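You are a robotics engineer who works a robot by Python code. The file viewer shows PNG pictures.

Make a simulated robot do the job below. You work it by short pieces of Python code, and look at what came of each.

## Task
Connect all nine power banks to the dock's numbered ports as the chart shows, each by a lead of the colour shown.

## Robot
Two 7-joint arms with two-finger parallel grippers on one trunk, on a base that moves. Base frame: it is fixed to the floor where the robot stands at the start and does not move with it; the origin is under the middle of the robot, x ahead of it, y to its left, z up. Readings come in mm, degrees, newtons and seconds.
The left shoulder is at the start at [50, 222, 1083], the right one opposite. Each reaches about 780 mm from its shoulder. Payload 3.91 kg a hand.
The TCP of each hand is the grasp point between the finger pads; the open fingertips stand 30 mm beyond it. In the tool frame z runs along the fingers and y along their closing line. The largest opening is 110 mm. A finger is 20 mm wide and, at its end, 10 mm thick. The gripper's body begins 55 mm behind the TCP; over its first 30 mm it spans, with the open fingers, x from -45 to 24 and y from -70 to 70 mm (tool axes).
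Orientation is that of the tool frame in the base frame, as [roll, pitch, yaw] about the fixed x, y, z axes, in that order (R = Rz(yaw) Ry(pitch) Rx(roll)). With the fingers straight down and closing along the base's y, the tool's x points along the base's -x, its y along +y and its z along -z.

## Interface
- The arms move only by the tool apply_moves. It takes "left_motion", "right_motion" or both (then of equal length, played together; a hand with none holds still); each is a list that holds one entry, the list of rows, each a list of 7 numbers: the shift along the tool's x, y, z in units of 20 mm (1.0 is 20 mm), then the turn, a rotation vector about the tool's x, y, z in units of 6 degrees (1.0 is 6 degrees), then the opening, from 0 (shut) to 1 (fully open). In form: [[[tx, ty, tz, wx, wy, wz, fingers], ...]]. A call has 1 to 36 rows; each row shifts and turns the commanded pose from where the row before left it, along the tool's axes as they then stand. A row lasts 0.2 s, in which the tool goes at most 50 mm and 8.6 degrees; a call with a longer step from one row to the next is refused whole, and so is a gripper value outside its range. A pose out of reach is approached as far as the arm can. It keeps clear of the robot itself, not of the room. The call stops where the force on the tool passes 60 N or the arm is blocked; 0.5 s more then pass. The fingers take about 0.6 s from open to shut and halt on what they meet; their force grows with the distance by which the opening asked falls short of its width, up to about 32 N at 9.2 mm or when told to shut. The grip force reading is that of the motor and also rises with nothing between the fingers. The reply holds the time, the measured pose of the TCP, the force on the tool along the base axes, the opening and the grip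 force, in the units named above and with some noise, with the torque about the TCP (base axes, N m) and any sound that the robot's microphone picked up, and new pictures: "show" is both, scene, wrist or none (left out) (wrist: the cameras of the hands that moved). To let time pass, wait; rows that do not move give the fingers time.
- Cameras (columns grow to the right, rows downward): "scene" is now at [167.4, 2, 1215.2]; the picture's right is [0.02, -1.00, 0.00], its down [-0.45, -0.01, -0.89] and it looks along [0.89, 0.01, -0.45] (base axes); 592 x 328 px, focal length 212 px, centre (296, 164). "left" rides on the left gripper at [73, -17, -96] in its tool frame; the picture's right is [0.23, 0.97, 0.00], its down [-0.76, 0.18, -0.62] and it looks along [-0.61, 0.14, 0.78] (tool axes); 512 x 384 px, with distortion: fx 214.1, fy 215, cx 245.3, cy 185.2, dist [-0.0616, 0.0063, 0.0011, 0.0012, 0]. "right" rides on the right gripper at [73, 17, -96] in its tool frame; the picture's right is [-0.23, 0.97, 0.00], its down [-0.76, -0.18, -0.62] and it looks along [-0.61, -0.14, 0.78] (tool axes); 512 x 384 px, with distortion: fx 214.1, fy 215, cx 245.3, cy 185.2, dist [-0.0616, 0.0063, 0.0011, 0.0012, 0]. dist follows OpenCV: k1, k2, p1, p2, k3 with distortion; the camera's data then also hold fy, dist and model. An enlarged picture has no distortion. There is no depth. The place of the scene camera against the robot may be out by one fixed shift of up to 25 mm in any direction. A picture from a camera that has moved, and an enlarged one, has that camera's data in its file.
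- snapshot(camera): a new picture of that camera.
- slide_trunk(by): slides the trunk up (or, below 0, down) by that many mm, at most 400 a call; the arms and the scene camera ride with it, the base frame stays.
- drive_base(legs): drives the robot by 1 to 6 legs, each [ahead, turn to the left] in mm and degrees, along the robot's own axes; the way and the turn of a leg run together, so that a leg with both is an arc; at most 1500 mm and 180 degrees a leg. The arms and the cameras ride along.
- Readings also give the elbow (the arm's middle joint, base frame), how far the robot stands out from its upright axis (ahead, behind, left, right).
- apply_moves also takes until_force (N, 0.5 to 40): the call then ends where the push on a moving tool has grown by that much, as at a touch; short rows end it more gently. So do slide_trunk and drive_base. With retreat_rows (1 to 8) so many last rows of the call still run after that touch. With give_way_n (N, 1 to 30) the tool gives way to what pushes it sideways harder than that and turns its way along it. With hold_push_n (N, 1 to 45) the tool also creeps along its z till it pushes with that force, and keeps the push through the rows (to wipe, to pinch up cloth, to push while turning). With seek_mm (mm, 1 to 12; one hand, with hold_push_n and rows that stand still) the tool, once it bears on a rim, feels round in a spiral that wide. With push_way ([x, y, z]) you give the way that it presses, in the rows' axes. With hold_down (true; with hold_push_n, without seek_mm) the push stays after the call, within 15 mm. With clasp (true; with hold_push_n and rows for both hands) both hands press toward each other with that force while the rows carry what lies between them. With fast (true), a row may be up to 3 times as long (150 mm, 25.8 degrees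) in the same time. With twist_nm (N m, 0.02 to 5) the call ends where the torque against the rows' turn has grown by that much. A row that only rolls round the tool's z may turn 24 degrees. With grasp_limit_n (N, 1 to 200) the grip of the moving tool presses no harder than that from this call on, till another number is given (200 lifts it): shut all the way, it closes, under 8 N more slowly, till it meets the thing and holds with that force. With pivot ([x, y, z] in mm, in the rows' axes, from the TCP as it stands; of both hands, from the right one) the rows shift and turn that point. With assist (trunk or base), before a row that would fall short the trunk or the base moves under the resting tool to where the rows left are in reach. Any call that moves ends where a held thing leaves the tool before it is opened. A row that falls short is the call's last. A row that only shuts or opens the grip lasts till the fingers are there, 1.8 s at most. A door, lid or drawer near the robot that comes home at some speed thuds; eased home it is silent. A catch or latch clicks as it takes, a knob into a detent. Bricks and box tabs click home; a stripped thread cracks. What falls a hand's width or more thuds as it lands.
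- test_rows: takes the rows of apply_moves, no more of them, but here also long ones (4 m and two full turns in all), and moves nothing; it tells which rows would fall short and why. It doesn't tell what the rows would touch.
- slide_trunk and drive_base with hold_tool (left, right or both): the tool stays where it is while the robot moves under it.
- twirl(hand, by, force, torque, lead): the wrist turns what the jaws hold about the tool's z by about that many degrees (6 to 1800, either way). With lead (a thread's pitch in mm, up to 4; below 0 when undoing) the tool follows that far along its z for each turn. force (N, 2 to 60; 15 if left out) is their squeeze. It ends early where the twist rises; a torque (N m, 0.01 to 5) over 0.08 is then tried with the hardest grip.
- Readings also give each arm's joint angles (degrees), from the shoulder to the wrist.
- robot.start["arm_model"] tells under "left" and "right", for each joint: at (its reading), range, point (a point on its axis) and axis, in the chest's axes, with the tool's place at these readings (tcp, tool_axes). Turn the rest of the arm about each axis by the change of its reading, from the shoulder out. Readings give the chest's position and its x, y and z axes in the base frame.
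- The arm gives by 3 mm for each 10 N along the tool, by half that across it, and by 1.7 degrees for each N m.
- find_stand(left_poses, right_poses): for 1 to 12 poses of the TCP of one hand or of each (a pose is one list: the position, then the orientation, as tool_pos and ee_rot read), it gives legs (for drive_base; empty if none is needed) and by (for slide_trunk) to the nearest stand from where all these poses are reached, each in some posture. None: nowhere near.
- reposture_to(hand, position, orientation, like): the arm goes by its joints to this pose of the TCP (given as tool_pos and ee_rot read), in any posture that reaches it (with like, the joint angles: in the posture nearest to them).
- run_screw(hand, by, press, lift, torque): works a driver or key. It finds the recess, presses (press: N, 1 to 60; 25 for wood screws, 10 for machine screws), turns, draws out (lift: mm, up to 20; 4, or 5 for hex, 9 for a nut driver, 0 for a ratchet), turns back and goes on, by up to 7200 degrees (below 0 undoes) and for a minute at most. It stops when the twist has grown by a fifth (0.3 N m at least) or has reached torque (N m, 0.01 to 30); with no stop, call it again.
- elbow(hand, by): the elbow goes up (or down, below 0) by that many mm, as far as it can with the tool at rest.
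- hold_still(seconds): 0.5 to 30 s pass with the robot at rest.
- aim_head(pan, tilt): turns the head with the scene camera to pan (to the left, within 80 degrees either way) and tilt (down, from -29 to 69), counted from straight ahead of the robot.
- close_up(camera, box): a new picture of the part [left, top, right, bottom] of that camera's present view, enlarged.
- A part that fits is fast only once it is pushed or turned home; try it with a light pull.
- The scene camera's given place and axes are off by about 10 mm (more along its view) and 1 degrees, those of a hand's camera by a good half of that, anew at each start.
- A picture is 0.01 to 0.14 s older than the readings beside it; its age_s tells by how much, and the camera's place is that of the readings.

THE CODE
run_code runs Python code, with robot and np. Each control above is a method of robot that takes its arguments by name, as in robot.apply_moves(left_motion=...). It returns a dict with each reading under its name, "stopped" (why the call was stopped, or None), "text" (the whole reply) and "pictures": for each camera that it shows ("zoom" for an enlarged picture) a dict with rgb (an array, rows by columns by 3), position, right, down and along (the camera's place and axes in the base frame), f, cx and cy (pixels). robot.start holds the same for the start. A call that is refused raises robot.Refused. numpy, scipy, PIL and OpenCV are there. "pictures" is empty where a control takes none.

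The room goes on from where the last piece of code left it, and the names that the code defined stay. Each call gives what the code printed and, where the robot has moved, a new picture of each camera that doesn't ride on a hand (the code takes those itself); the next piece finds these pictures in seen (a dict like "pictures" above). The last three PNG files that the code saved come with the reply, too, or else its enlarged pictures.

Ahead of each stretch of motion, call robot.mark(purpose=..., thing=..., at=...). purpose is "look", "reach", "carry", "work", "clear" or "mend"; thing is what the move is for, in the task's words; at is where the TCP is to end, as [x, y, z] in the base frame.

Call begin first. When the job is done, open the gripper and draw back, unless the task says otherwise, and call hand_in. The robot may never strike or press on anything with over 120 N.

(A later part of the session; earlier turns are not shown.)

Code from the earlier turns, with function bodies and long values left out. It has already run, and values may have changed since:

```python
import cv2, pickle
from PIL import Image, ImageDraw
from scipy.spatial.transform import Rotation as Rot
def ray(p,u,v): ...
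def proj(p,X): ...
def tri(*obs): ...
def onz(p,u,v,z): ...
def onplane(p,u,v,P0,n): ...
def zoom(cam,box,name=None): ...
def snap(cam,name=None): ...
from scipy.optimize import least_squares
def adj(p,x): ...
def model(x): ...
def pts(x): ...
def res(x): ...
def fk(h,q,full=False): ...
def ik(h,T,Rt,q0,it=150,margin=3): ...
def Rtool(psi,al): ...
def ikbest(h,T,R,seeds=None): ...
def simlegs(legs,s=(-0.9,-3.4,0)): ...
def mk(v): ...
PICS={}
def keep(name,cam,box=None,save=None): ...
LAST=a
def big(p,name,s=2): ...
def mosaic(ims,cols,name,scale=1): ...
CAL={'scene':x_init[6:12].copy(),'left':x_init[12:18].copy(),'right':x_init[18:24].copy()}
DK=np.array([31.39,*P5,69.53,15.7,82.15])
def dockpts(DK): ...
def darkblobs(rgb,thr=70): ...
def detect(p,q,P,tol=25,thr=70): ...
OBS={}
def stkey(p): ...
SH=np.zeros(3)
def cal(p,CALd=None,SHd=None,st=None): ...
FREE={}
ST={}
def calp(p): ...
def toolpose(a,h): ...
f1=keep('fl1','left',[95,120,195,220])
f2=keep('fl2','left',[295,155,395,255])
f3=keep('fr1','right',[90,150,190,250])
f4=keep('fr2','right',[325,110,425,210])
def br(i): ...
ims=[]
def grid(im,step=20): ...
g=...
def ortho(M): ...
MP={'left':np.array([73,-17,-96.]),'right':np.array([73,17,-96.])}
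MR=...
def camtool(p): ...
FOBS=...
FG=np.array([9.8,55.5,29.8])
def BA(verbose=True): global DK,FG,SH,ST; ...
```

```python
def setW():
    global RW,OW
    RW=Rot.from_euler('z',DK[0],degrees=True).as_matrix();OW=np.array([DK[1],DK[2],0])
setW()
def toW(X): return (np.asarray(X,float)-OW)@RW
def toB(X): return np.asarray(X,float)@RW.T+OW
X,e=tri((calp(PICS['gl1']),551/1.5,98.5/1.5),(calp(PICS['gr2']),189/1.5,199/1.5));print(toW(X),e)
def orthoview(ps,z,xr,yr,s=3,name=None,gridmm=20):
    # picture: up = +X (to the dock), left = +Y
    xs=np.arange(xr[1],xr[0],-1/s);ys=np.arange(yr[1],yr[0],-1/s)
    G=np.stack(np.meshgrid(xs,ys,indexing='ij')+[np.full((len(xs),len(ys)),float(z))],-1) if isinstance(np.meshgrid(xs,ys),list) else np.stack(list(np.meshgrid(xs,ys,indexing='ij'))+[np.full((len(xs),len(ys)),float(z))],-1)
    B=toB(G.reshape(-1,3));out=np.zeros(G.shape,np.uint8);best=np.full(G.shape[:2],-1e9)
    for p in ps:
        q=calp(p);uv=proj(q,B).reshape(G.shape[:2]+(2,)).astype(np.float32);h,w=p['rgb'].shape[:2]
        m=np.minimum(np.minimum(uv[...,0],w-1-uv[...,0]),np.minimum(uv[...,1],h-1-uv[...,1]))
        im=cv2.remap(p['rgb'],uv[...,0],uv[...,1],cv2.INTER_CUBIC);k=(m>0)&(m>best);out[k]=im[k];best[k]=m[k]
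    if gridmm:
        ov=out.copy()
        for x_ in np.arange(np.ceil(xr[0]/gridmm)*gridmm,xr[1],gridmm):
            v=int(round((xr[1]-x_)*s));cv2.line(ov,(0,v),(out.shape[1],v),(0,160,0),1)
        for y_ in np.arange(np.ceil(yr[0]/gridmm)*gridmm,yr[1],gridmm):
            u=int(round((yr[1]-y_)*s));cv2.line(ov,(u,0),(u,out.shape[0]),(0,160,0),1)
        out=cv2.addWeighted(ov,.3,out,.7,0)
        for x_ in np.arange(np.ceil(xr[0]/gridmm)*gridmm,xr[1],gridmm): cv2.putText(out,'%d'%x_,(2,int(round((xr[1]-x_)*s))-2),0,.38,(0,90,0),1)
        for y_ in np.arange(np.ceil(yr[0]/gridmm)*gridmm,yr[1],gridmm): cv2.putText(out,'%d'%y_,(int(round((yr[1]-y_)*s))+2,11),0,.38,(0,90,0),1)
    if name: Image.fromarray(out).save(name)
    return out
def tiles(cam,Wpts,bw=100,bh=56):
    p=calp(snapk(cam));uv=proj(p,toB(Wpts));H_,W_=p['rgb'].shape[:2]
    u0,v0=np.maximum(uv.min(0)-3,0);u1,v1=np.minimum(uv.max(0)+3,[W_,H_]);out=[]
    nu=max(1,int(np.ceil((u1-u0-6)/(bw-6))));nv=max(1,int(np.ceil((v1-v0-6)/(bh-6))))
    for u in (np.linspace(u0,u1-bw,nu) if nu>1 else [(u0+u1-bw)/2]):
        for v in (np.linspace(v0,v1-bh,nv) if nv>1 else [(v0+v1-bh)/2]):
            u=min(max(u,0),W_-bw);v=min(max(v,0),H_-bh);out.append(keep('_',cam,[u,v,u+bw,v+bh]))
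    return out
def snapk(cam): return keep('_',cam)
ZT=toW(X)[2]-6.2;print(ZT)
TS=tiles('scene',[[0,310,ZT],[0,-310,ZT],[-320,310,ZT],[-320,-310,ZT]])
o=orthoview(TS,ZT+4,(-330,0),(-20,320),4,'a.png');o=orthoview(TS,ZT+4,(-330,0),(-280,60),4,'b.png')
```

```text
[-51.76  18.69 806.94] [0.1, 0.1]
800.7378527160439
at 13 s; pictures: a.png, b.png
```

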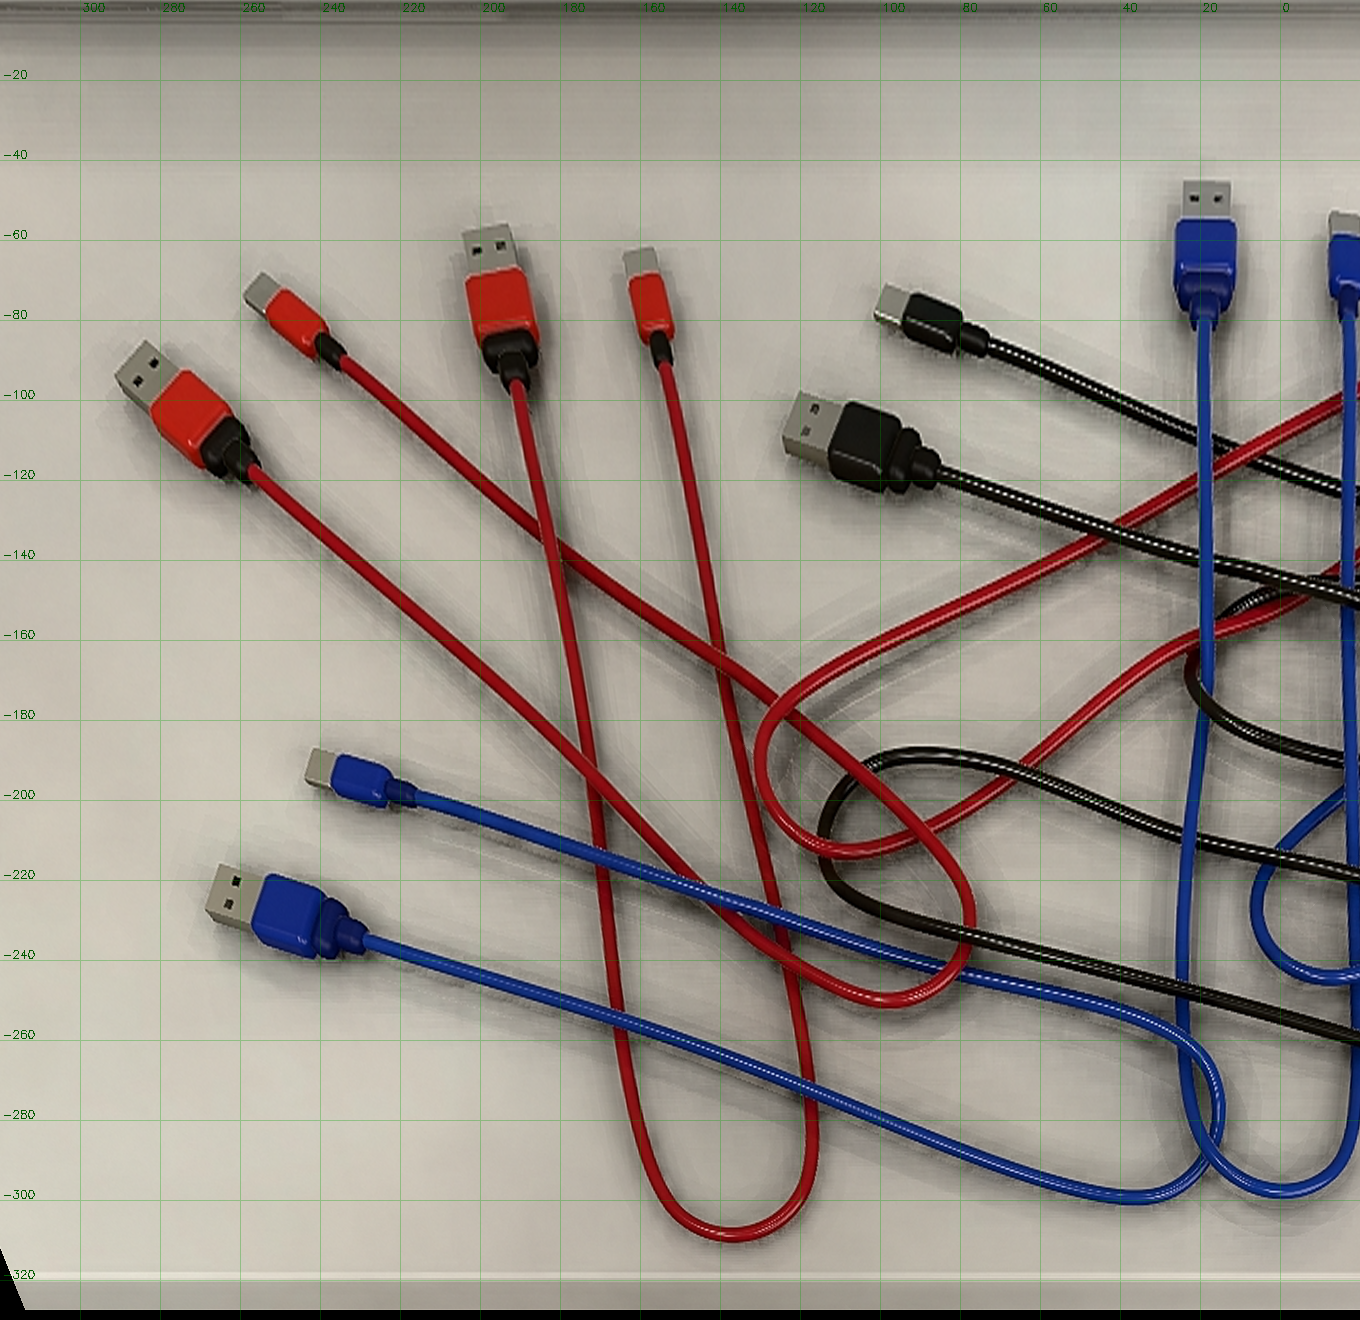

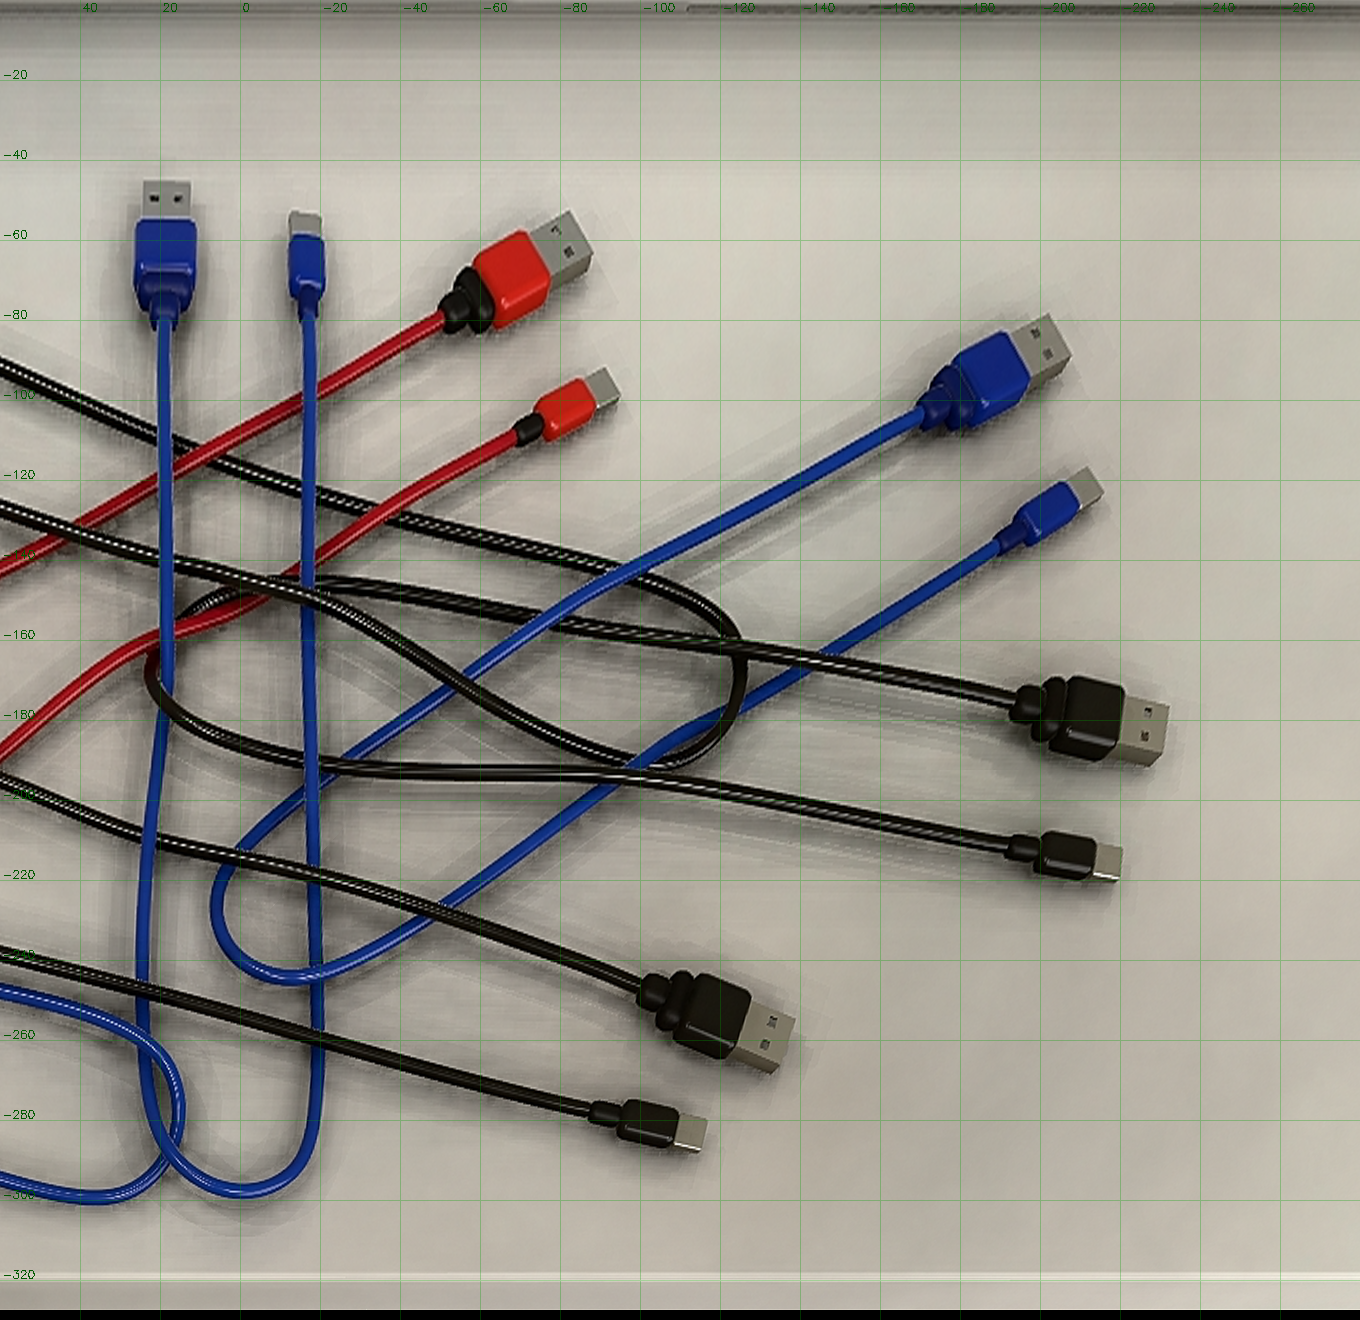

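```python
def plugview(ps,c,z,rad=24,s=12,g=5):
    return orthoview(ps,z,(c[0]-rad,c[0]+rad),(c[1]-rad,c[1]+rad),s,None,g)
def zoomat(cam,Xw,rad=30,name='_'):
    p=calp(snapk(cam));uv=proj(p,toB(Xw))[0];d=(toB(Xw)-p['position'])@p['along'];k=rad*p['f']/d*1.15
    H_,W_=p['rgb'].shape[:2];kx=k*W_/H_
    b=[max(uv[0]-kx,0),max(uv[1]-k,0),min(uv[0]+kx,W_),min(uv[1]+k,H_)]
    return keep(name,cam,np.round(b))
ims=[]
for c in([-69,-68],[-255,-119],[-281,-102]):
    for cam in('scene','right'):
        try: ims.append(plugview([zoomat(cam,[*c,ZT+5])],c,ZT+6.2,s=10))
        except Exception as e: print(e);ims.append(np.zeros((480,480,3),np.uint8))
mosaic([ims[i] for i in(0,2,4,1,3,5)],3,'a.png')
```

```text
at 13 s; pictures: a.png
```

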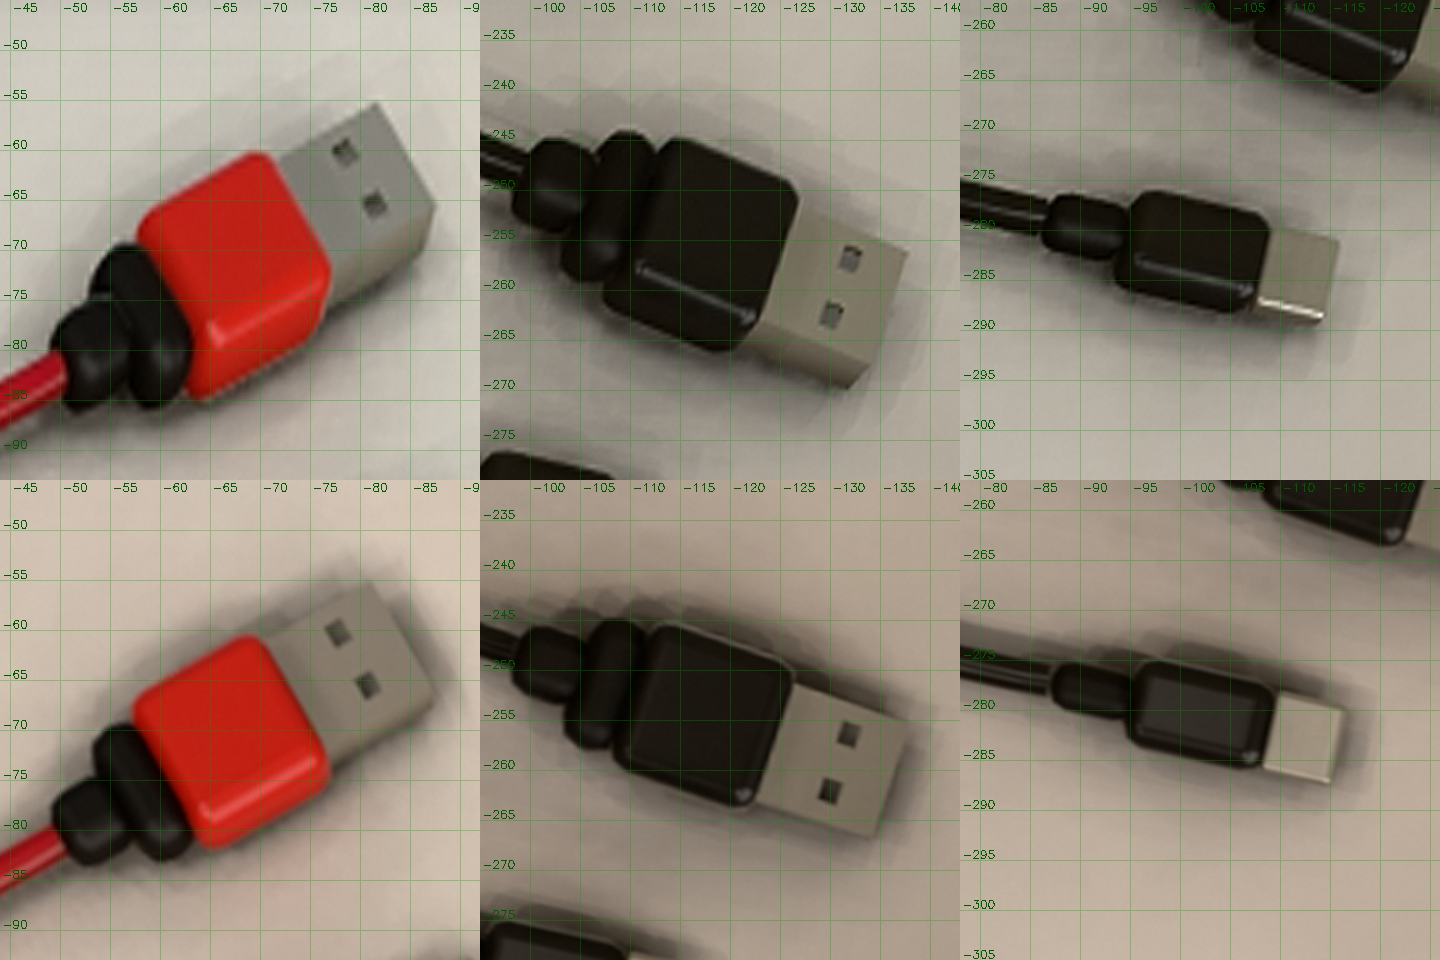

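```python
from scipy.spatial.transform import Slerp
STATE={}
def upd(a):
    global LAST
    LAST=a
    return a
def cur(h,a=None):
    T,R=toolpose(a or LAST,h);return toW(T),RW.T@R
def curcam(h):
    p=snapk(h);T,R=camtool(p);return toW(T),RW.T@R
OPEN={'left':1.0,'right':1.0}
def bez(P,n=200):
    P=np.array(P,float);t=np.linspace(0,1,n)[:,None,None];Q=np.repeat(P[None],n,0)
    while Q.shape[1]>1: Q=Q[:,:-1]*(1-t)+Q[:,1:]*t
    return Q[:,0]
def plan(T0,R0,ctrl,R1,o0,o1,v=38,w=7.0,rs=(0,1),os_=(0,1),nmin=1,off=np.zeros(3),viaR=None):
    # bezier of the tool point 'off' through control points, eased; returns poses
    C=bez([T0+R0@off]+list(ctrl));s=np.r_[0,np.cumsum(np.linalg.norm(np.diff(C,axis=0),axis=1))];L=s[-1]
    Rs=[R0]+([viaR] if viaR is not None else [])+[R1];an=[Rot.from_matrix(a.T@b).magnitude() for a,b in zip(Rs,Rs[1:])];A=np.degrees(sum(an))
    sl=Slerp(np.r_[0,np.cumsum(np.array(an)+1e-9)]/(sum(an)+1e-9*len(an)),Rot.from_matrix(np.array(Rs)))
    N=max(nmin,1)
    while True:
        t=np.arange(N+1)/N;e=.35*t+.65*(3*t**2-2*t**3)
        P=np.stack([np.interp(e*L,s,C[:,i]) for i in range(3)],1) if L>1e-6 else np.repeat(C[:1],N+1,0)
        u=np.clip((t-rs[0])/(rs[1]-rs[0]),0,1);u=.6*u+.4*(3*u**2-2*u**3);RR=sl(np.clip(u,0,.9999999999)).as_matrix()
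        TT=P-RR@off
        if np.linalg.norm(np.diff(TT,axis=0),axis=1).max()<=v and max(np.degrees(Rot.from_matrix(a.T@b).magnitude()) for a,b in zip(RR,RR[1:]))<=w: break
        N+=1
    oo=o0+(o1-o0)*np.clip((t-os_[0])/(os_[1]-os_[0]),0,1)
    return [(TT[i],RR[i],oo[i]) for i in range(1,N+1)]
def torows(T0,R0,poses):
    rows=[];T,R=T0,R0
    for T1,R1,o in poses:
        rows.append([*(R.T@(T1-T)/20),*(np.degrees(Rot.from_matrix(R.T@R1).as_rotvec())/6),float(o)]);T,R=T1,R1
    return [[float(round(x,5)) for x in r_] for r_ in rows]
def brief(a,h):
    T,R=cur(h,a);z=R[:,2];y=R[:,1]
    print(h,'t=%.1f'%a['time'],'TCP',np.round(T,1),'psi %.1f al %.1f roll %.1f'%(np.degrees(np.arctan2(-y[0],y[1])),np.degrees(np.arctan2(z@np.cross(y,[0,0,1.]),-z[2])),np.degrees(np.arcsin(y[2]))),'F',np.round(RW.T@np.array(a[h+'_force']),1),'grip',a[h+'_grip_width'],a[h+'_grip_force'],'q',np.round(a[h+'_joint angles']).astype(int).tolist(),'elb',np.round(toW(a[h+'_elbow'])),'| stopped:',a['stopped'])
    known=('time','left_','right_','trunk','robot x','stands','chest','head')
    ex=[l for l in a['text'].split('\n') if not l.startswith(known)]
    if ex: print('   ',ex)
def run(h,rows,**kw):
    a=robot.apply_moves(**{h+'_motion':[rows]},**kw);upd(a);OPEN[h]=rows[-1][6];brief(a,h);return a
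def test(h,rows):
    a=robot.test_rows(**{h+'_motion':[rows]});print(a['text'])
def mark(pu,th,T): robot.mark(purpose=pu,thing=th,at=[float(round(v,1)) for v in toB(T)])
LOW=np.array([10,0,30.])
def dirv(psi): return np.array([np.cos(np.radians(psi)),np.sin(np.radians(psi)),0])
def grasppose(tip,psi,al,back,z):
    R=Rtool(psi,al);c=np.array([tip[0],tip[1],0.])-dirv(psi)*back;c[2]=z
    return c-R@LOW,R
ALA=33;BACKA=12+20*np.cos(np.radians(ALA))+.8
Tg,Rg=grasppose((-60.6,-84.4),-60.9,ALA,BACKA,ZT+.3)
T0,R0=cur('right');print(T0,curcam('right')[0],Tg)
Th=Tg+[0,0,35]
ps=plan(T0,R0,[T0+[0,0,-120],Th+[-40,0,130],Th],Rg,1,.29,v=42,w=7.5,rs=(0,.9));rows=torows(T0,R0,ps);print(len(rows))
test('right',rows)
Ti,Ri=grasppose((-12,-3*DK[4]),0,ALA,BACKA,DK[3]-3.7)
ps2=ps+[(Tg,Rg,.29)]+plan(Tg,Rg,[Tg+[0,0,50],Ti+[-50,0,10],Ti],Ri,0,0)
test('right',torows(T0,R0,ps2))
```

```text
[-258.51 -155.08 1230.3 ] [-258.29 -153.85 1229.35] [-78.85 -51.61 831.64]
14
every row is in reach
every row is in reach
at 13 s; pictures: scene
```

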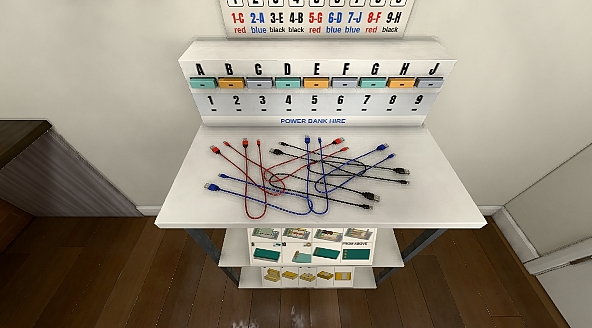

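```python
Tm=Tg+[-60,5,120]
ps=plan(T0,R0,[T0+[10,20,-120],Tm],Rg,1,.29,v=42,w=7.5);rows=torows(T0,R0,ps)
mark('reach','red lead, large plug',Tg)
a=run('right',rows);print(Tm,curcam('right')[0])
big(keep('_','scene',[170,0,450,200]),'a.png');keep('r3','right',None,'b.png');keep('_','left',[0,20,220,185],'c.png')
```

```text
right t=15.5 TCP [-139.   -48.7  948.9] psi -60.9 al 32.9 roll -0.0 F [-0.4  0.1 -0.2] grip 32.0 0.1 q [102, 2, -117, 74, -96, 90, -49] elb [-317. -195. 1207.] | stopped: None
    ["right joints allow a turn about the tool's z of: [220.0, -120.0]"]
[-138.85  -46.61  951.64] [-137.83  -46.9   949.18]
at 15 s; pictures: scene, a.png, b.png, c.png
```

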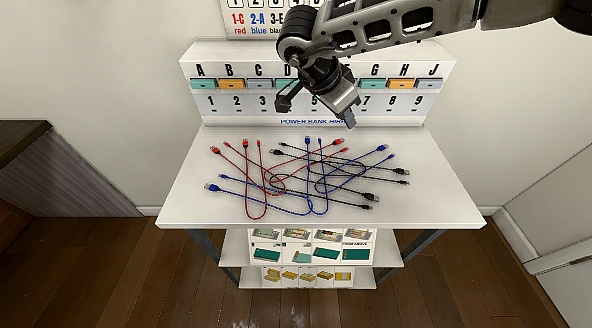

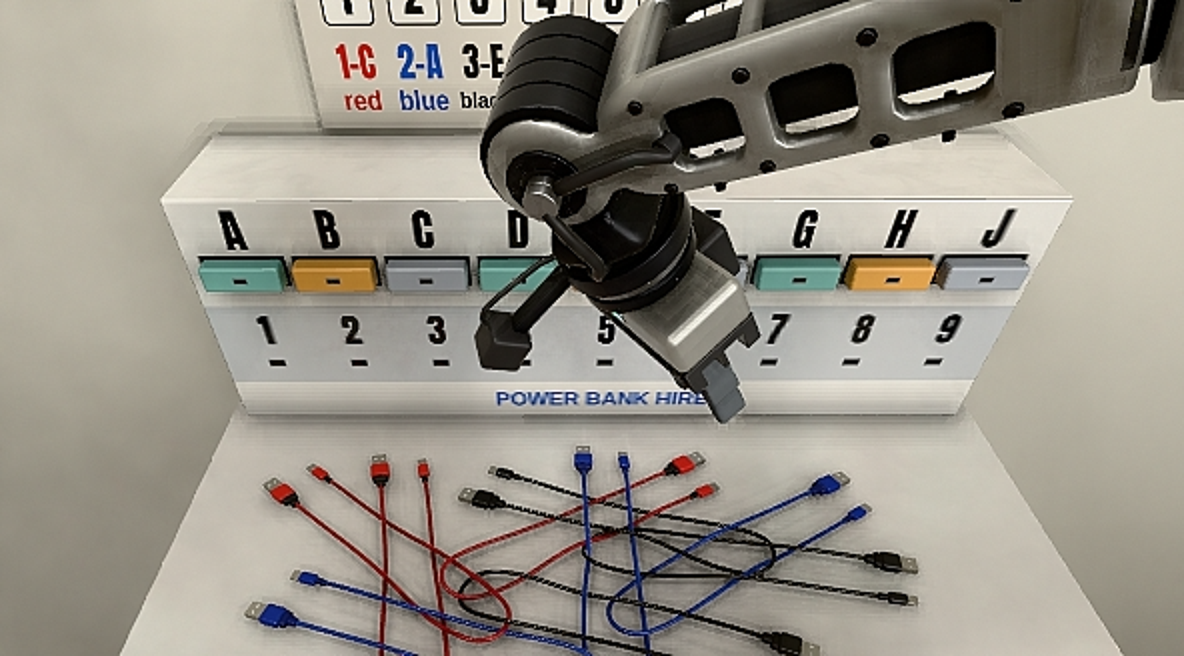

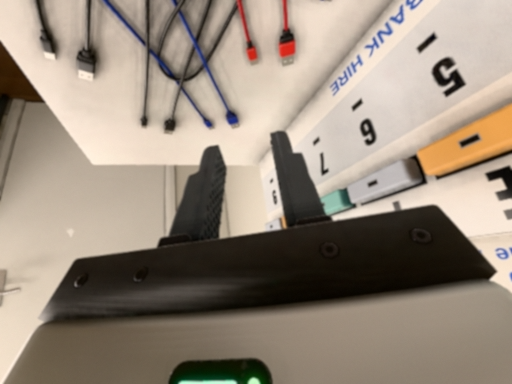

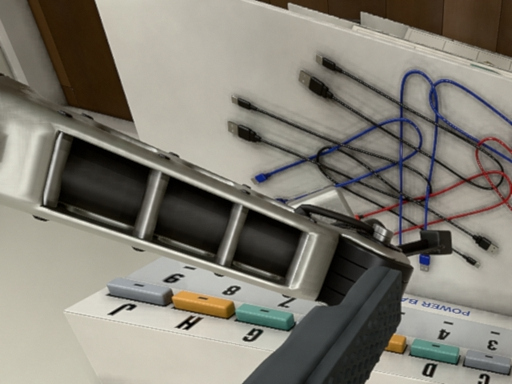

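```python
def box_(xr,yr,zr):
    V=np.array([[x,y,z] for x in xr for y in yr for z in zr],float);E=[(i,j) for i in range(8) for j in range(i) if bin(i^j).count('1')==1];return V,E
def drawbox(im,q,T,R,b,col,s=1):
    V,E=b;uv=proj(q,toB(V@R.T+T))*s+(s-1)/2
    for i,j in E: cv2.line(im,tuple(np.int32(np.round(uv[i]*16))),tuple(np.int32(np.round(uv[j]*16))),col,1,cv2.LINE_AA,4)
def up_(p,s): return cv2.resize(p['rgb'],None,fx=s,fy=s,interpolation=cv2.INTER_CUBIC)
p=keep('_','scene',[255,50,395,135]);im=br(up_(p,2.4));T,R=curcam('right');q=calp(p)
drawbox(im,q,T,R,box_((-45,24),(-70,70),(-55,-85)),(255,0,0),2.4)
drawbox(im,q,T,R,box_((-10,10),(-26,-16),(-40,30)),(0,255,0),2.4)
Image.fromarray(im).save('a.png')
def addobs(nm,cam,box,tol=12):
    p=keep(nm,cam,box);OBS[nm]=detect(p,calp(p),dockpts(DK),tol=tol,thr=80);return list(OBS[nm])
print(addobs('r3a','right',[300,20,512,200]),addobs('r3b','right',[255,120,400,228]))
for nm in('r3a','r3b'):
    P=dockpts(DK);print({k:np.round(proj(calp(PICS[nm]),P[k])[0]-v,1) for k,v in OBS[nm].items()})
BA();setW()
```

```text
['p5', 'E', 'p6', 'F', 'p7'] ['F', 'p7', 'p9', 'J']
{'p5': array([-1. ,  4.4]), 'E': array([-0.2,  5.7]), 'p6': array([-0.8,  3.1]), 'F': array([-0.5,  3.8]), 'p7': array([-0.8,  2.5])}
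{'F': array([-1.3,  6.7]), 'p7': array([-1.6,  4.3]), 'p9': array([-1.5,  3.1]), 'J': array([-1.5,  3.6])}
DK [ 31.71 847.7   67.61 859.73  71.81  15.97  84.75] +- [0.08 0.74 0.47 0.85 0.11 0.13 0.16]
scene [-2.55  5.55 17.71 -0.56 -0.02  0.25] [-6.85 27.33 -8.97]
left [ 0.54 -2.38 -8.   -0.08  0.13 -0.72] +- [0.26 0.4  0.83 0.1  0.08 0.07]
right [-0.25  0.42  4.92 -0.66 -0.42  0.37] +- [0.21 0.35 0.7  0.07 0.07 0.07]
FG [ 9.58 55.3  29.79]
{'s1a': 0.2, 's1b': 0.15, 's2a': 0.15, 's2b': 0.14, 'l1a': 0.11, 'l1b': 0.11, 'r1a': 0.11, 'r1b': 0.09, 'l2a': 0.1, 'l2b': 0.11, 'r2a': 0.12, 'r2b': 0.13, 'r3a': 0.14, 'r3b': 0.07, 'fing': 1.31}
station max [0.51 0.37 0.35 0.03 0.04 0.02]
at 15 s; pictures: a.png
```

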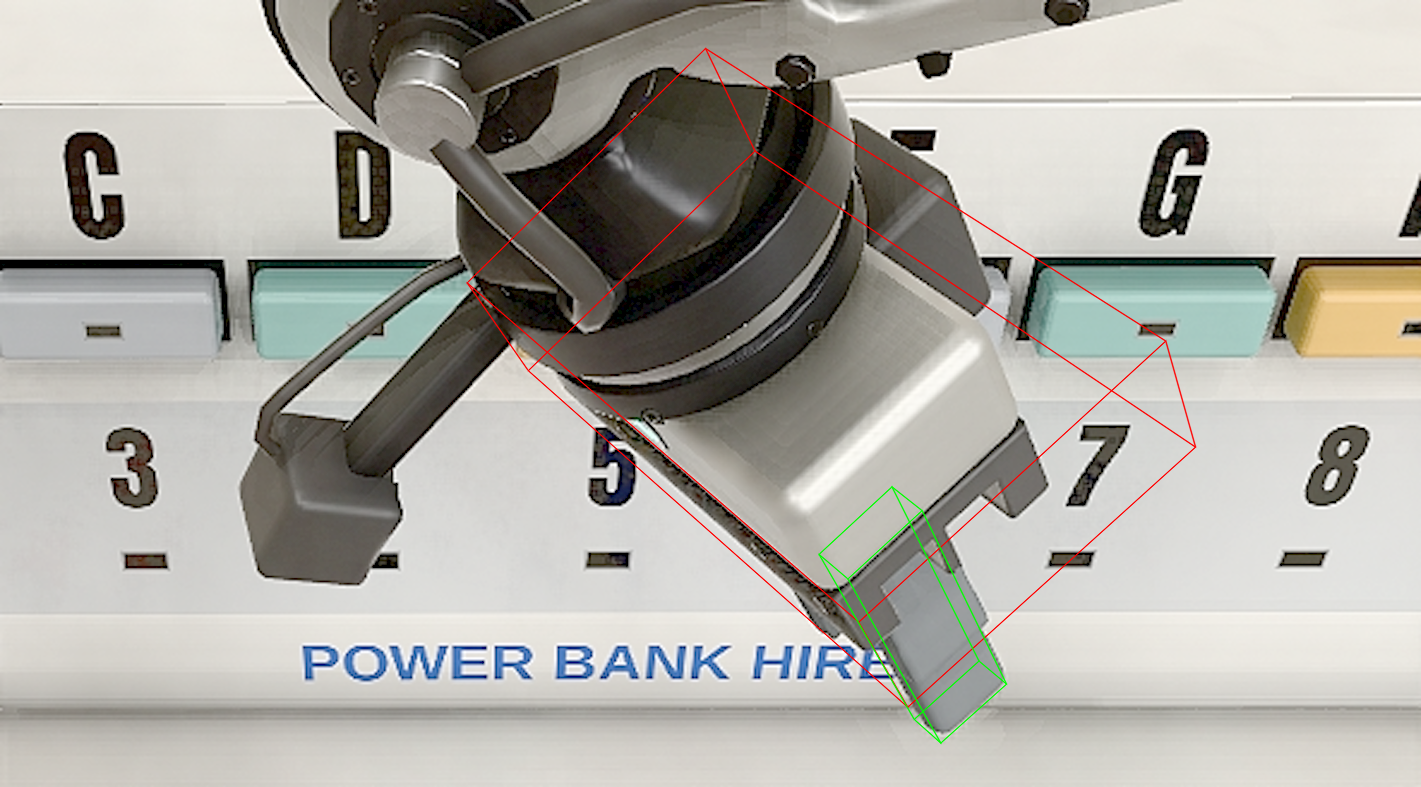

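```python
q=calp(p);T,R=curcam('right')
def pp(X): return proj(q,toB(np.array(X,float)@R.T+T))*2.4+.7
s=least_squares(lambda v:(pp([[v[0],-v[1],v[2]],[-v[0],-v[1],v[2]]])-[[868,647],[1048,486]]).ravel(),[22,60,-55]);print(s.x,s.fun)
s=least_squares(lambda v:(pp([[v[0],-v[1],v[2]],[-v[0],-v[1],v[2]]])-[[785,505],[982,330]]).ravel(),[22,60,-100]);print(s.x,s.fun)
s=least_squares(lambda v:(pp([[v[3],-v[0],v[1]],[v[3],v[0],v[1]],[v[3],-v[0],v[2]]])-[[948,178],[858,118],[990,305]]).ravel(),[20,-110,-75,-45]);print(s.x,s.fun)
print(pp([[73,17,-96]]))
X,e=tri((calp(PICS['gl1']),551/1.5,98.5/1.5),(calp(PICS['gr2']),189/1.5,199/1.5));print(toW(X),e)
ZT=toW(X)[2]-6.2
ims=[plugview([zoomat(c,[-69,-68,ZT+5])],(-69,-68),ZT+6.2) for c in('right','scene')];mosaic(ims,2,'a.png');print(ZT)
```

```text
[ 21.91  56.89 -58.35] [ 0.78  0.86 -0.77 -0.85]
[  21.58   55.57 -102.94] [ 2.17  2.33 -2.13 -2.29]
[ 13.64 -91.9  -56.63 -44.75] [-2.1  -1.22 -1.73  2.77  4.05 -1.54]
[[392.39 529.81]]
[-51.95  18.74 805.07] [0.1, 0.1]
798.8727051152905
at 15 s; pictures: a.png
```

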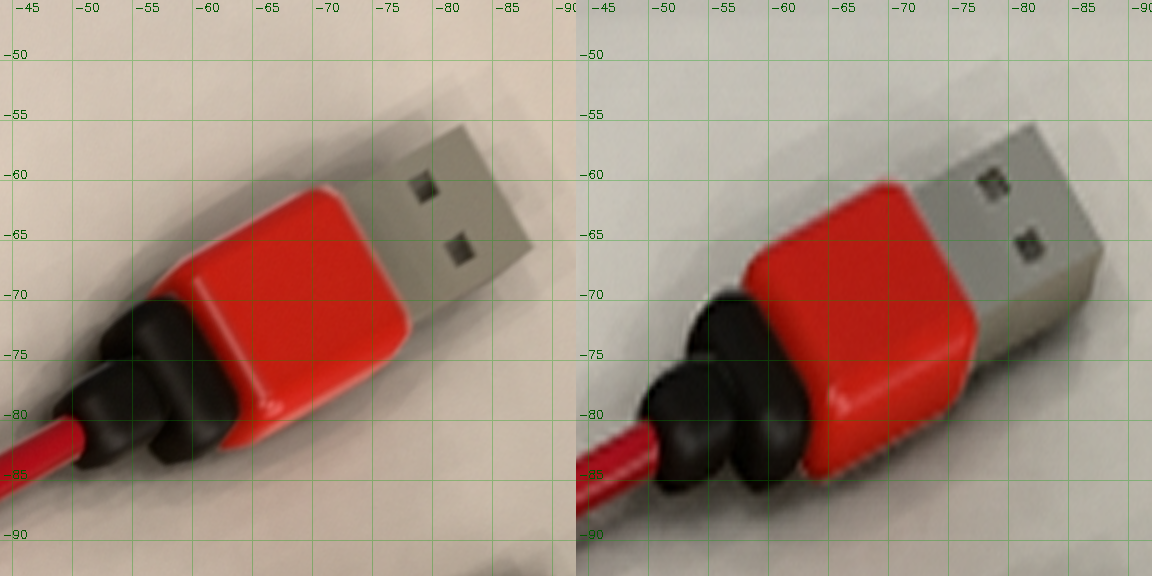

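```python
Tg,Rg=grasppose((-60.45,-85.1),-60.4,ALA,BACKA,ZT+.3)
T0,R0=curcam('right');T1=Tg+[0,0,9]
a=run('right',torows(T0,R0,plan(T0,R0,[T1+[0,0,60],T1],Rg,.29,.29,v=30)));print(T1,curcam('right')[0])
def plugmodel(kind):
    if kind=='A': return [box_((-12,0),(-6,6),(-2.25,2.25)),box_((-26,-12),(-7.7,7.7),(-4,4))]
    return [box_((-6.7,0),(-4.15,4.15),(-1.25,1.25)),box_((-20.7,-6.7),(-4.8,4.8),(-2.9,2.9))]
def Rp(psi,pitch=0,roll=0): return Rot.from_euler('ZYX',[psi,pitch,roll],degrees=True).as_matrix()
def handzoom(h,name='_',c=(-2,0,28),rad=26):
    T,R=curcam(h);return zoomat(h,T+R@np.array(c,float),rad,name)
p=handzoom('right');im=br(up_(p,2));T,R=curcam('right')
for b in plugmodel('A'): drawbox(im,calp(p),np.array([-60.45,-85.1,ZT+4]),Rp(-60.4),b,(0,255,0),2)
for y in((-26,-16),(16,26)): drawbox(im,calp(p),T,R,box_((-9.6,9.6),y,(0,29.8)),(255,255,0),2)
Image.fromarray(im).save('a.png')
```

```text
right t=17.0 TCP [-79.9 -51.3 839.5] psi -60.5 al 33.1 roll 0.2 F [ 0.9 -0.9 -0.5] grip 32.0 0.1 q [84, -8, -123, 42, -101, 78, -61] elb [-325. -141. 1112.] | stopped: None
    ["right joints allow a turn about the tool's z of: [230.0, -110.0]"]
[-78.99 -52.47 838.78] [-81.18 -51.71 838.7 ]
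at 17 s; pictures: scene, a.png
```

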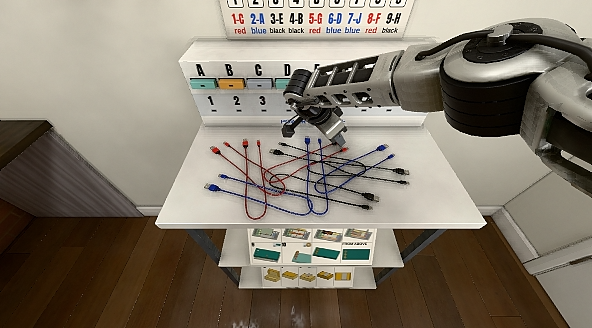

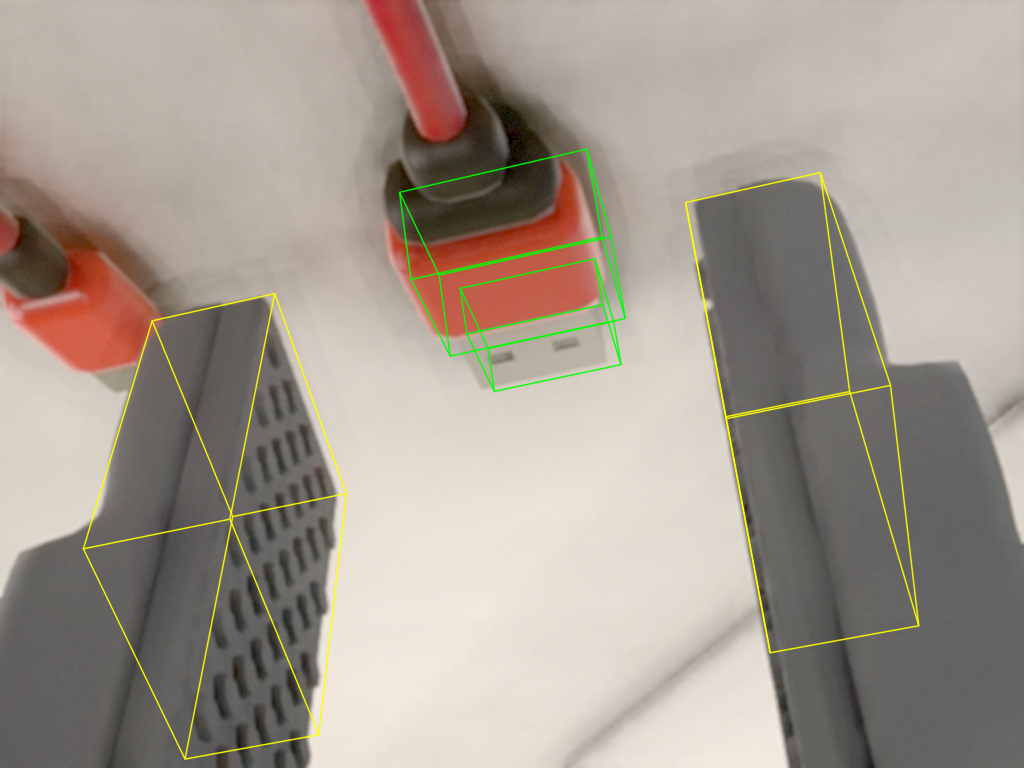

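```python
def locate(h,verbose=True,store=None):
    p0=snapk(h);q=cal(p0);P=dockpts(DK);ks=list(P);X=np.array([P[k] for k in ks]);uv=proj(q,X);c=(X-q['position'])
    ok=(c@q['along']>.45*np.linalg.norm(c,axis=1))&(uv[:,0]>8)&(uv[:,0]<504)&(uv[:,1]>8)&(uv[:,1]<300);ps=[];left=set(np.nonzero(ok)[0])
    while left:
        i=min(left,key=lambda j:uv[j,0]);g=[j for j in left if uv[j,0]<uv[i,0]+130 and abs(uv[j,1]-uv[i,1])<60];left-=set(g)
        lo=np.maximum(uv[g].min(0)-24,0);hi=np.minimum(uv[g].max(0)+24,[512,384]);p=keep('_',h,[*lo,*hi]);o=detect(p,cal(p),P,tol=6+p['f']/50,thr=80)
        if o: ps.append((p,o))
    def f(x):
        e=[x/[.8,.8,.8,.06,.06,.06]]
        for p,o in ps: e.append((proj(cal(p,st=x),np.array([P[k] for k in o]))-np.array(list(o.values()))).ravel()/max(.3,p['f']/2000))
        return np.concatenate(e)
    s=least_squares(f,np.zeros(6),loss='soft_l1');ST[stkey(p0)]=s.x
    if store:
        for i,(p,o) in enumerate(ps): PICS['%s_%d'%(store,i)]=p;OBS['%s_%d'%(store,i)]=o
    T,R=pictool(p0)
    if verbose: print('locate',h,sorted({k for p,o in ps for k in o}),'corr',s.x,'res',np.abs(s.fun[6:]).max().round(1) if ps else None,'TCP',T)
    return T,R
def pictool(p):
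    # tool pose (dock frame) that goes with the corrected camera pose
    h=p['cam'];q=calp(p);Rc=ortho(np.stack([q['right'],q['down'],q['along']],1));x=CAL[h]
    Rm=MR[h]@Rot.from_rotvec(np.radians(x[3:6])).as_matrix();Pm=MP[h]+MR[h]@x[:3]
    R=Rc@Rm.T;return toW(q['position']-R@Pm),RW.T@R
T0,R0=locate('right',store='r4');print(Tg)
d=Tg-T0;rows=torows(T0,R0,[(T0+[d[0]*min(k/2,1),d[1]*min(k/2,1),-z],Rg,.29) for k,z in enumerate([3,5.5,7,8,9,10,11,12],1)])
a=run('right',rows,until_force=2.5)
T0,R0=locate('right',store='r5');print('low corner',T0+R0@LOW,ZT)
```

```text
locate right ['p5', 'p6'] corr [ 0.83  1.02 -0.48 -0.04  0.02 -0.01] res 0.5 TCP [-80.54 -51.4  840.  ]
[-78.99 -52.47 829.78]
right t=18.8 TCP [-78.6 -53.7 830.7] psi -60.4 al 32.9 roll -0.2 F [0.4 1.5 1.1] grip 32.1 0.4 q [83, -9, -123, 39, -101, 77, -63] elb [-327. -137. 1105.] | stopped: None
    ["right joints allow a turn about the tool's z of: [240.0, -110.0]"]
locate right ['p5'] corr [ 0.62 -0.18 -0.67  0.    0.01 -0.  ] res 0.0 TCP [-78.   -52.98 830.92]
low corner [-74.13 -59.85 800.29] 798.8727051152905
at 19 s; pictures: scene, 133_zoom.png, 136_zoom.png, 137_zoom.png
```

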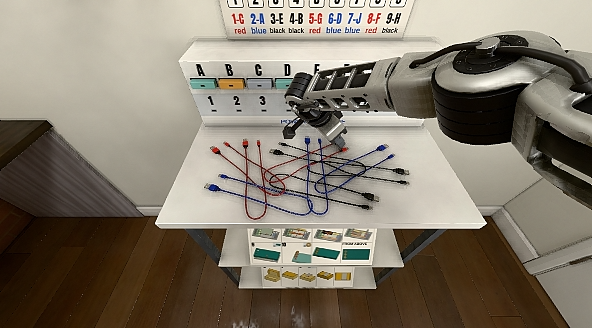

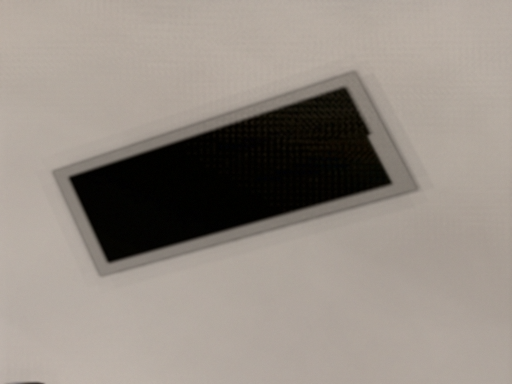

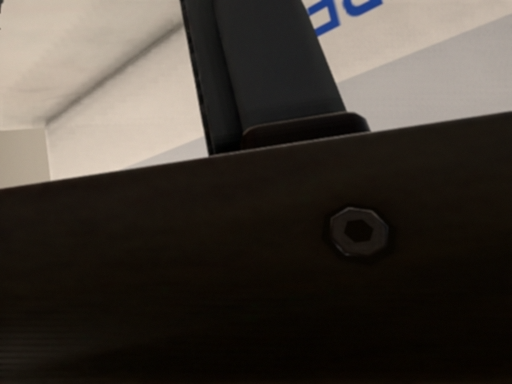

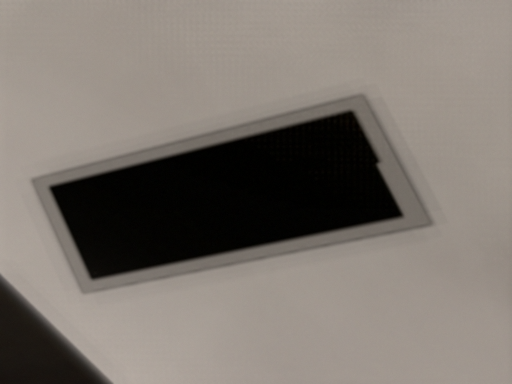

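```python
print(LAST['text'])
p=handzoom('right');Image.fromarray(br(up_(p,2))).save('a.png')
p=zoomat('scene',[-72,-62,ZT+10],30);Image.fromarray(br(up_(p,2))).save('b.png')
```

```text
time: 18.8
left_tool_pos: [500.9, 65.9, 1326.1]
left_ee_rot: [-179.9, 0.1, -147.9]
left_force: [-0.2, -0.4, 0.3]
left_wrist_torque: [0.0, 0.03, 0.0]
left_grip_width: 110.0
left_grip_force: 0.1
left_joint angles: [148.0, 28.5, -105.8, 75.2, -43.3, 115.2, -129.5]
left_elbow: [255.7, 136.6, 1379.6]
right_tool_pos: [809.1, -19.4, 830.7]
right_ee_rot: [-179.8, 32.9, 151.4]
right_force: [-0.4, 1.5, 1.1]
right_wrist_torque: [0.02, -0.01, 0.03]
right_grip_width: 32.1
right_grip_force: 0.4
right_joint angles: [82.8, -8.9, -122.8, 39.0, -101.1, 77.3, -63.3]
right_elbow: [641.6, -220.7, 1105.3]
right joints allow a turn about the tool's z of: [240.0, -110.0]
trunk travel left (down, up): [-395.0, 87.0]
robot x, y, heading: [272.1, -267.5, 32.0]
stands out: [631.0, 293.0, 418.0, 293.0]
chest position: [272.5, -265.7, 1153.9]
chest axes: [[0.8476, 0.5307, 0.0001], [-0.5307, 0.8476, -0.0001], [-0.0001, 0.0, 1.0]]
head pan, tilt: [-0.1, 48.0]
at 19 s; pictures: a.png, b.png
```

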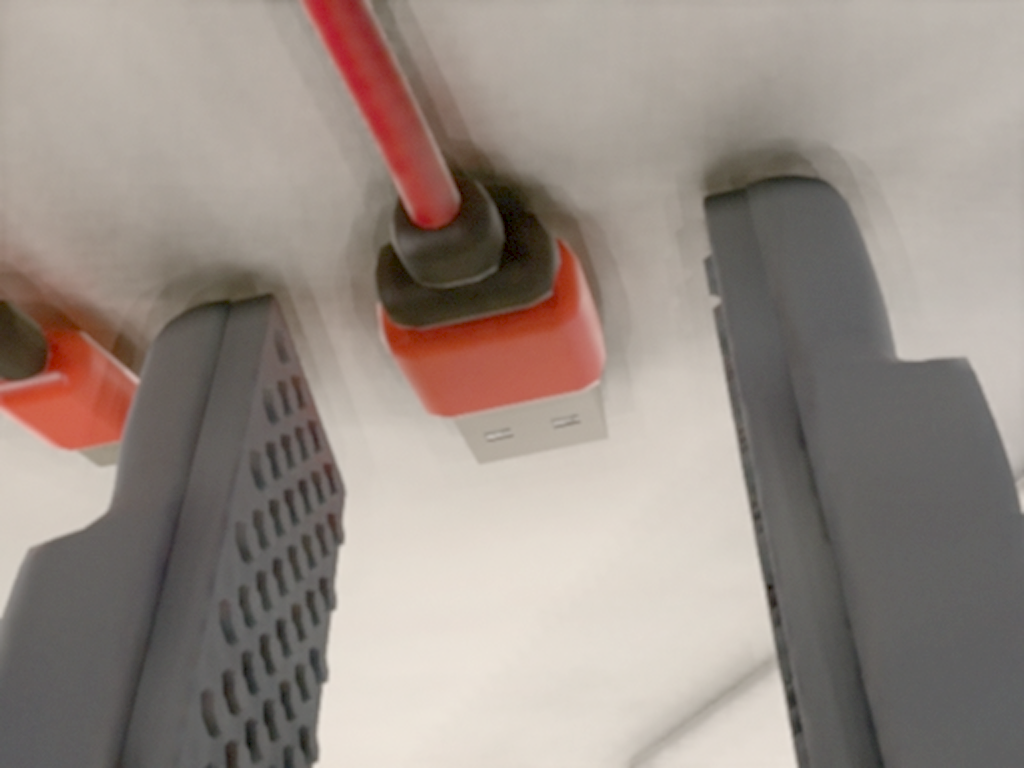

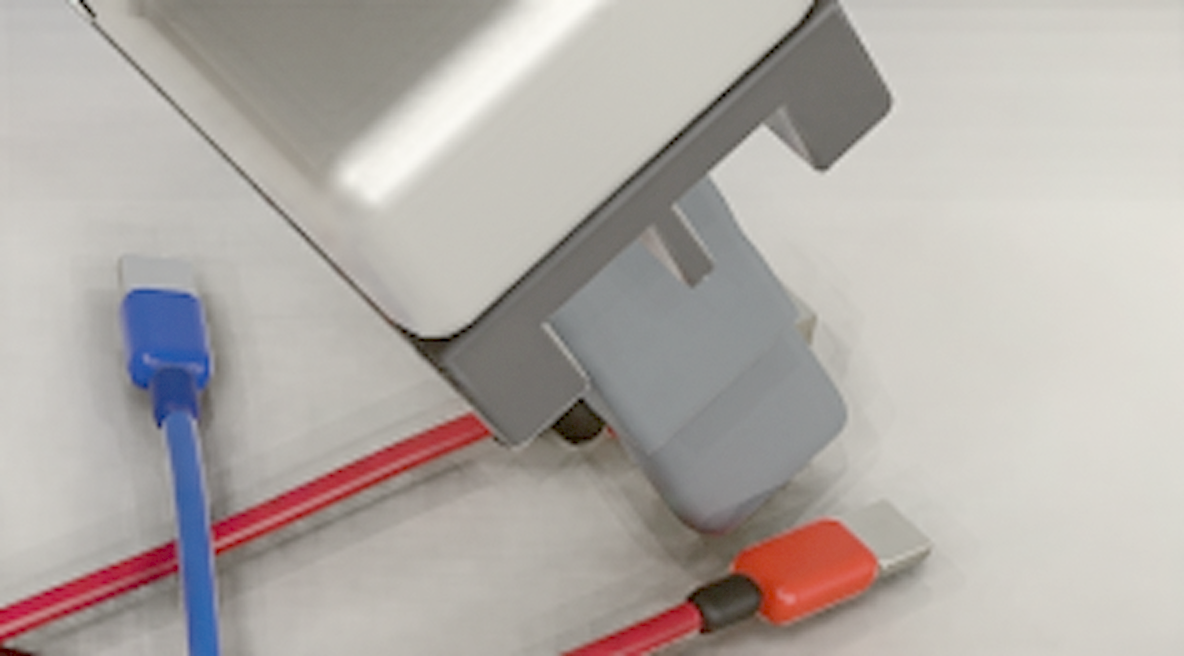

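```python
rows=torows(T0,R0,[(T0+[0,0,-z],R0,.29) for z in(1,2,3)])
a=run('right',rows,until_force=2.5)
T0,R0=locate('right',store='r6');print('low corner',T0+R0@LOW,ZT)
p=handzoom('right');Image.fromarray(br(up_(p,1))).save('a.png')
```

```text
right t=19.8 TCP [-78.6 -54.2 830.7] psi -60.4 al 32.9 roll -0.2 F [0.7 0.3 0.1] grip 32.0 0.1 q [83, -9, -123, 39, -101, 77, -63] elb [-327. -137. 1105.] | stopped: stopped in row 2 (right hand): the force on the tool changed by as much as was asked; the commanded pose now lies on the row's line, as far along as the tool got
    ["right joints allow a turn about the tool's z of: [240.0, -110.0]", "stopped in row 2 (right hand): the force on the tool changed by as much as was asked; the commanded pose now lies on the row's line, as far along as the tool got"]
locate right ['p5'] corr [ 0.54 -0.14 -0.59  0.    0.01 -0.  ] res 0.0 TCP [-78.02 -53.48 830.96]
low corner [-74.17 -60.37 800.33] 798.8727051152905
at 20 s; pictures: scene, a.png
```

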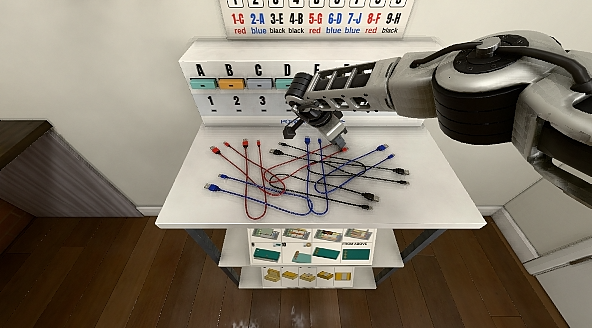

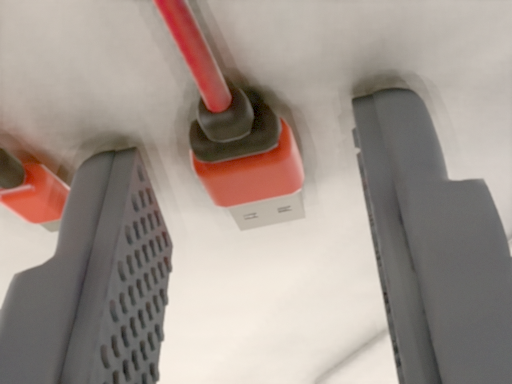

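```python
p=handzoom('right',c=(-10,0,36),rad=14);Image.fromarray(grid(br(up_(p,2)))).save('a.png');PH=p
```

```text
at 20 s; pictures: a.png
```

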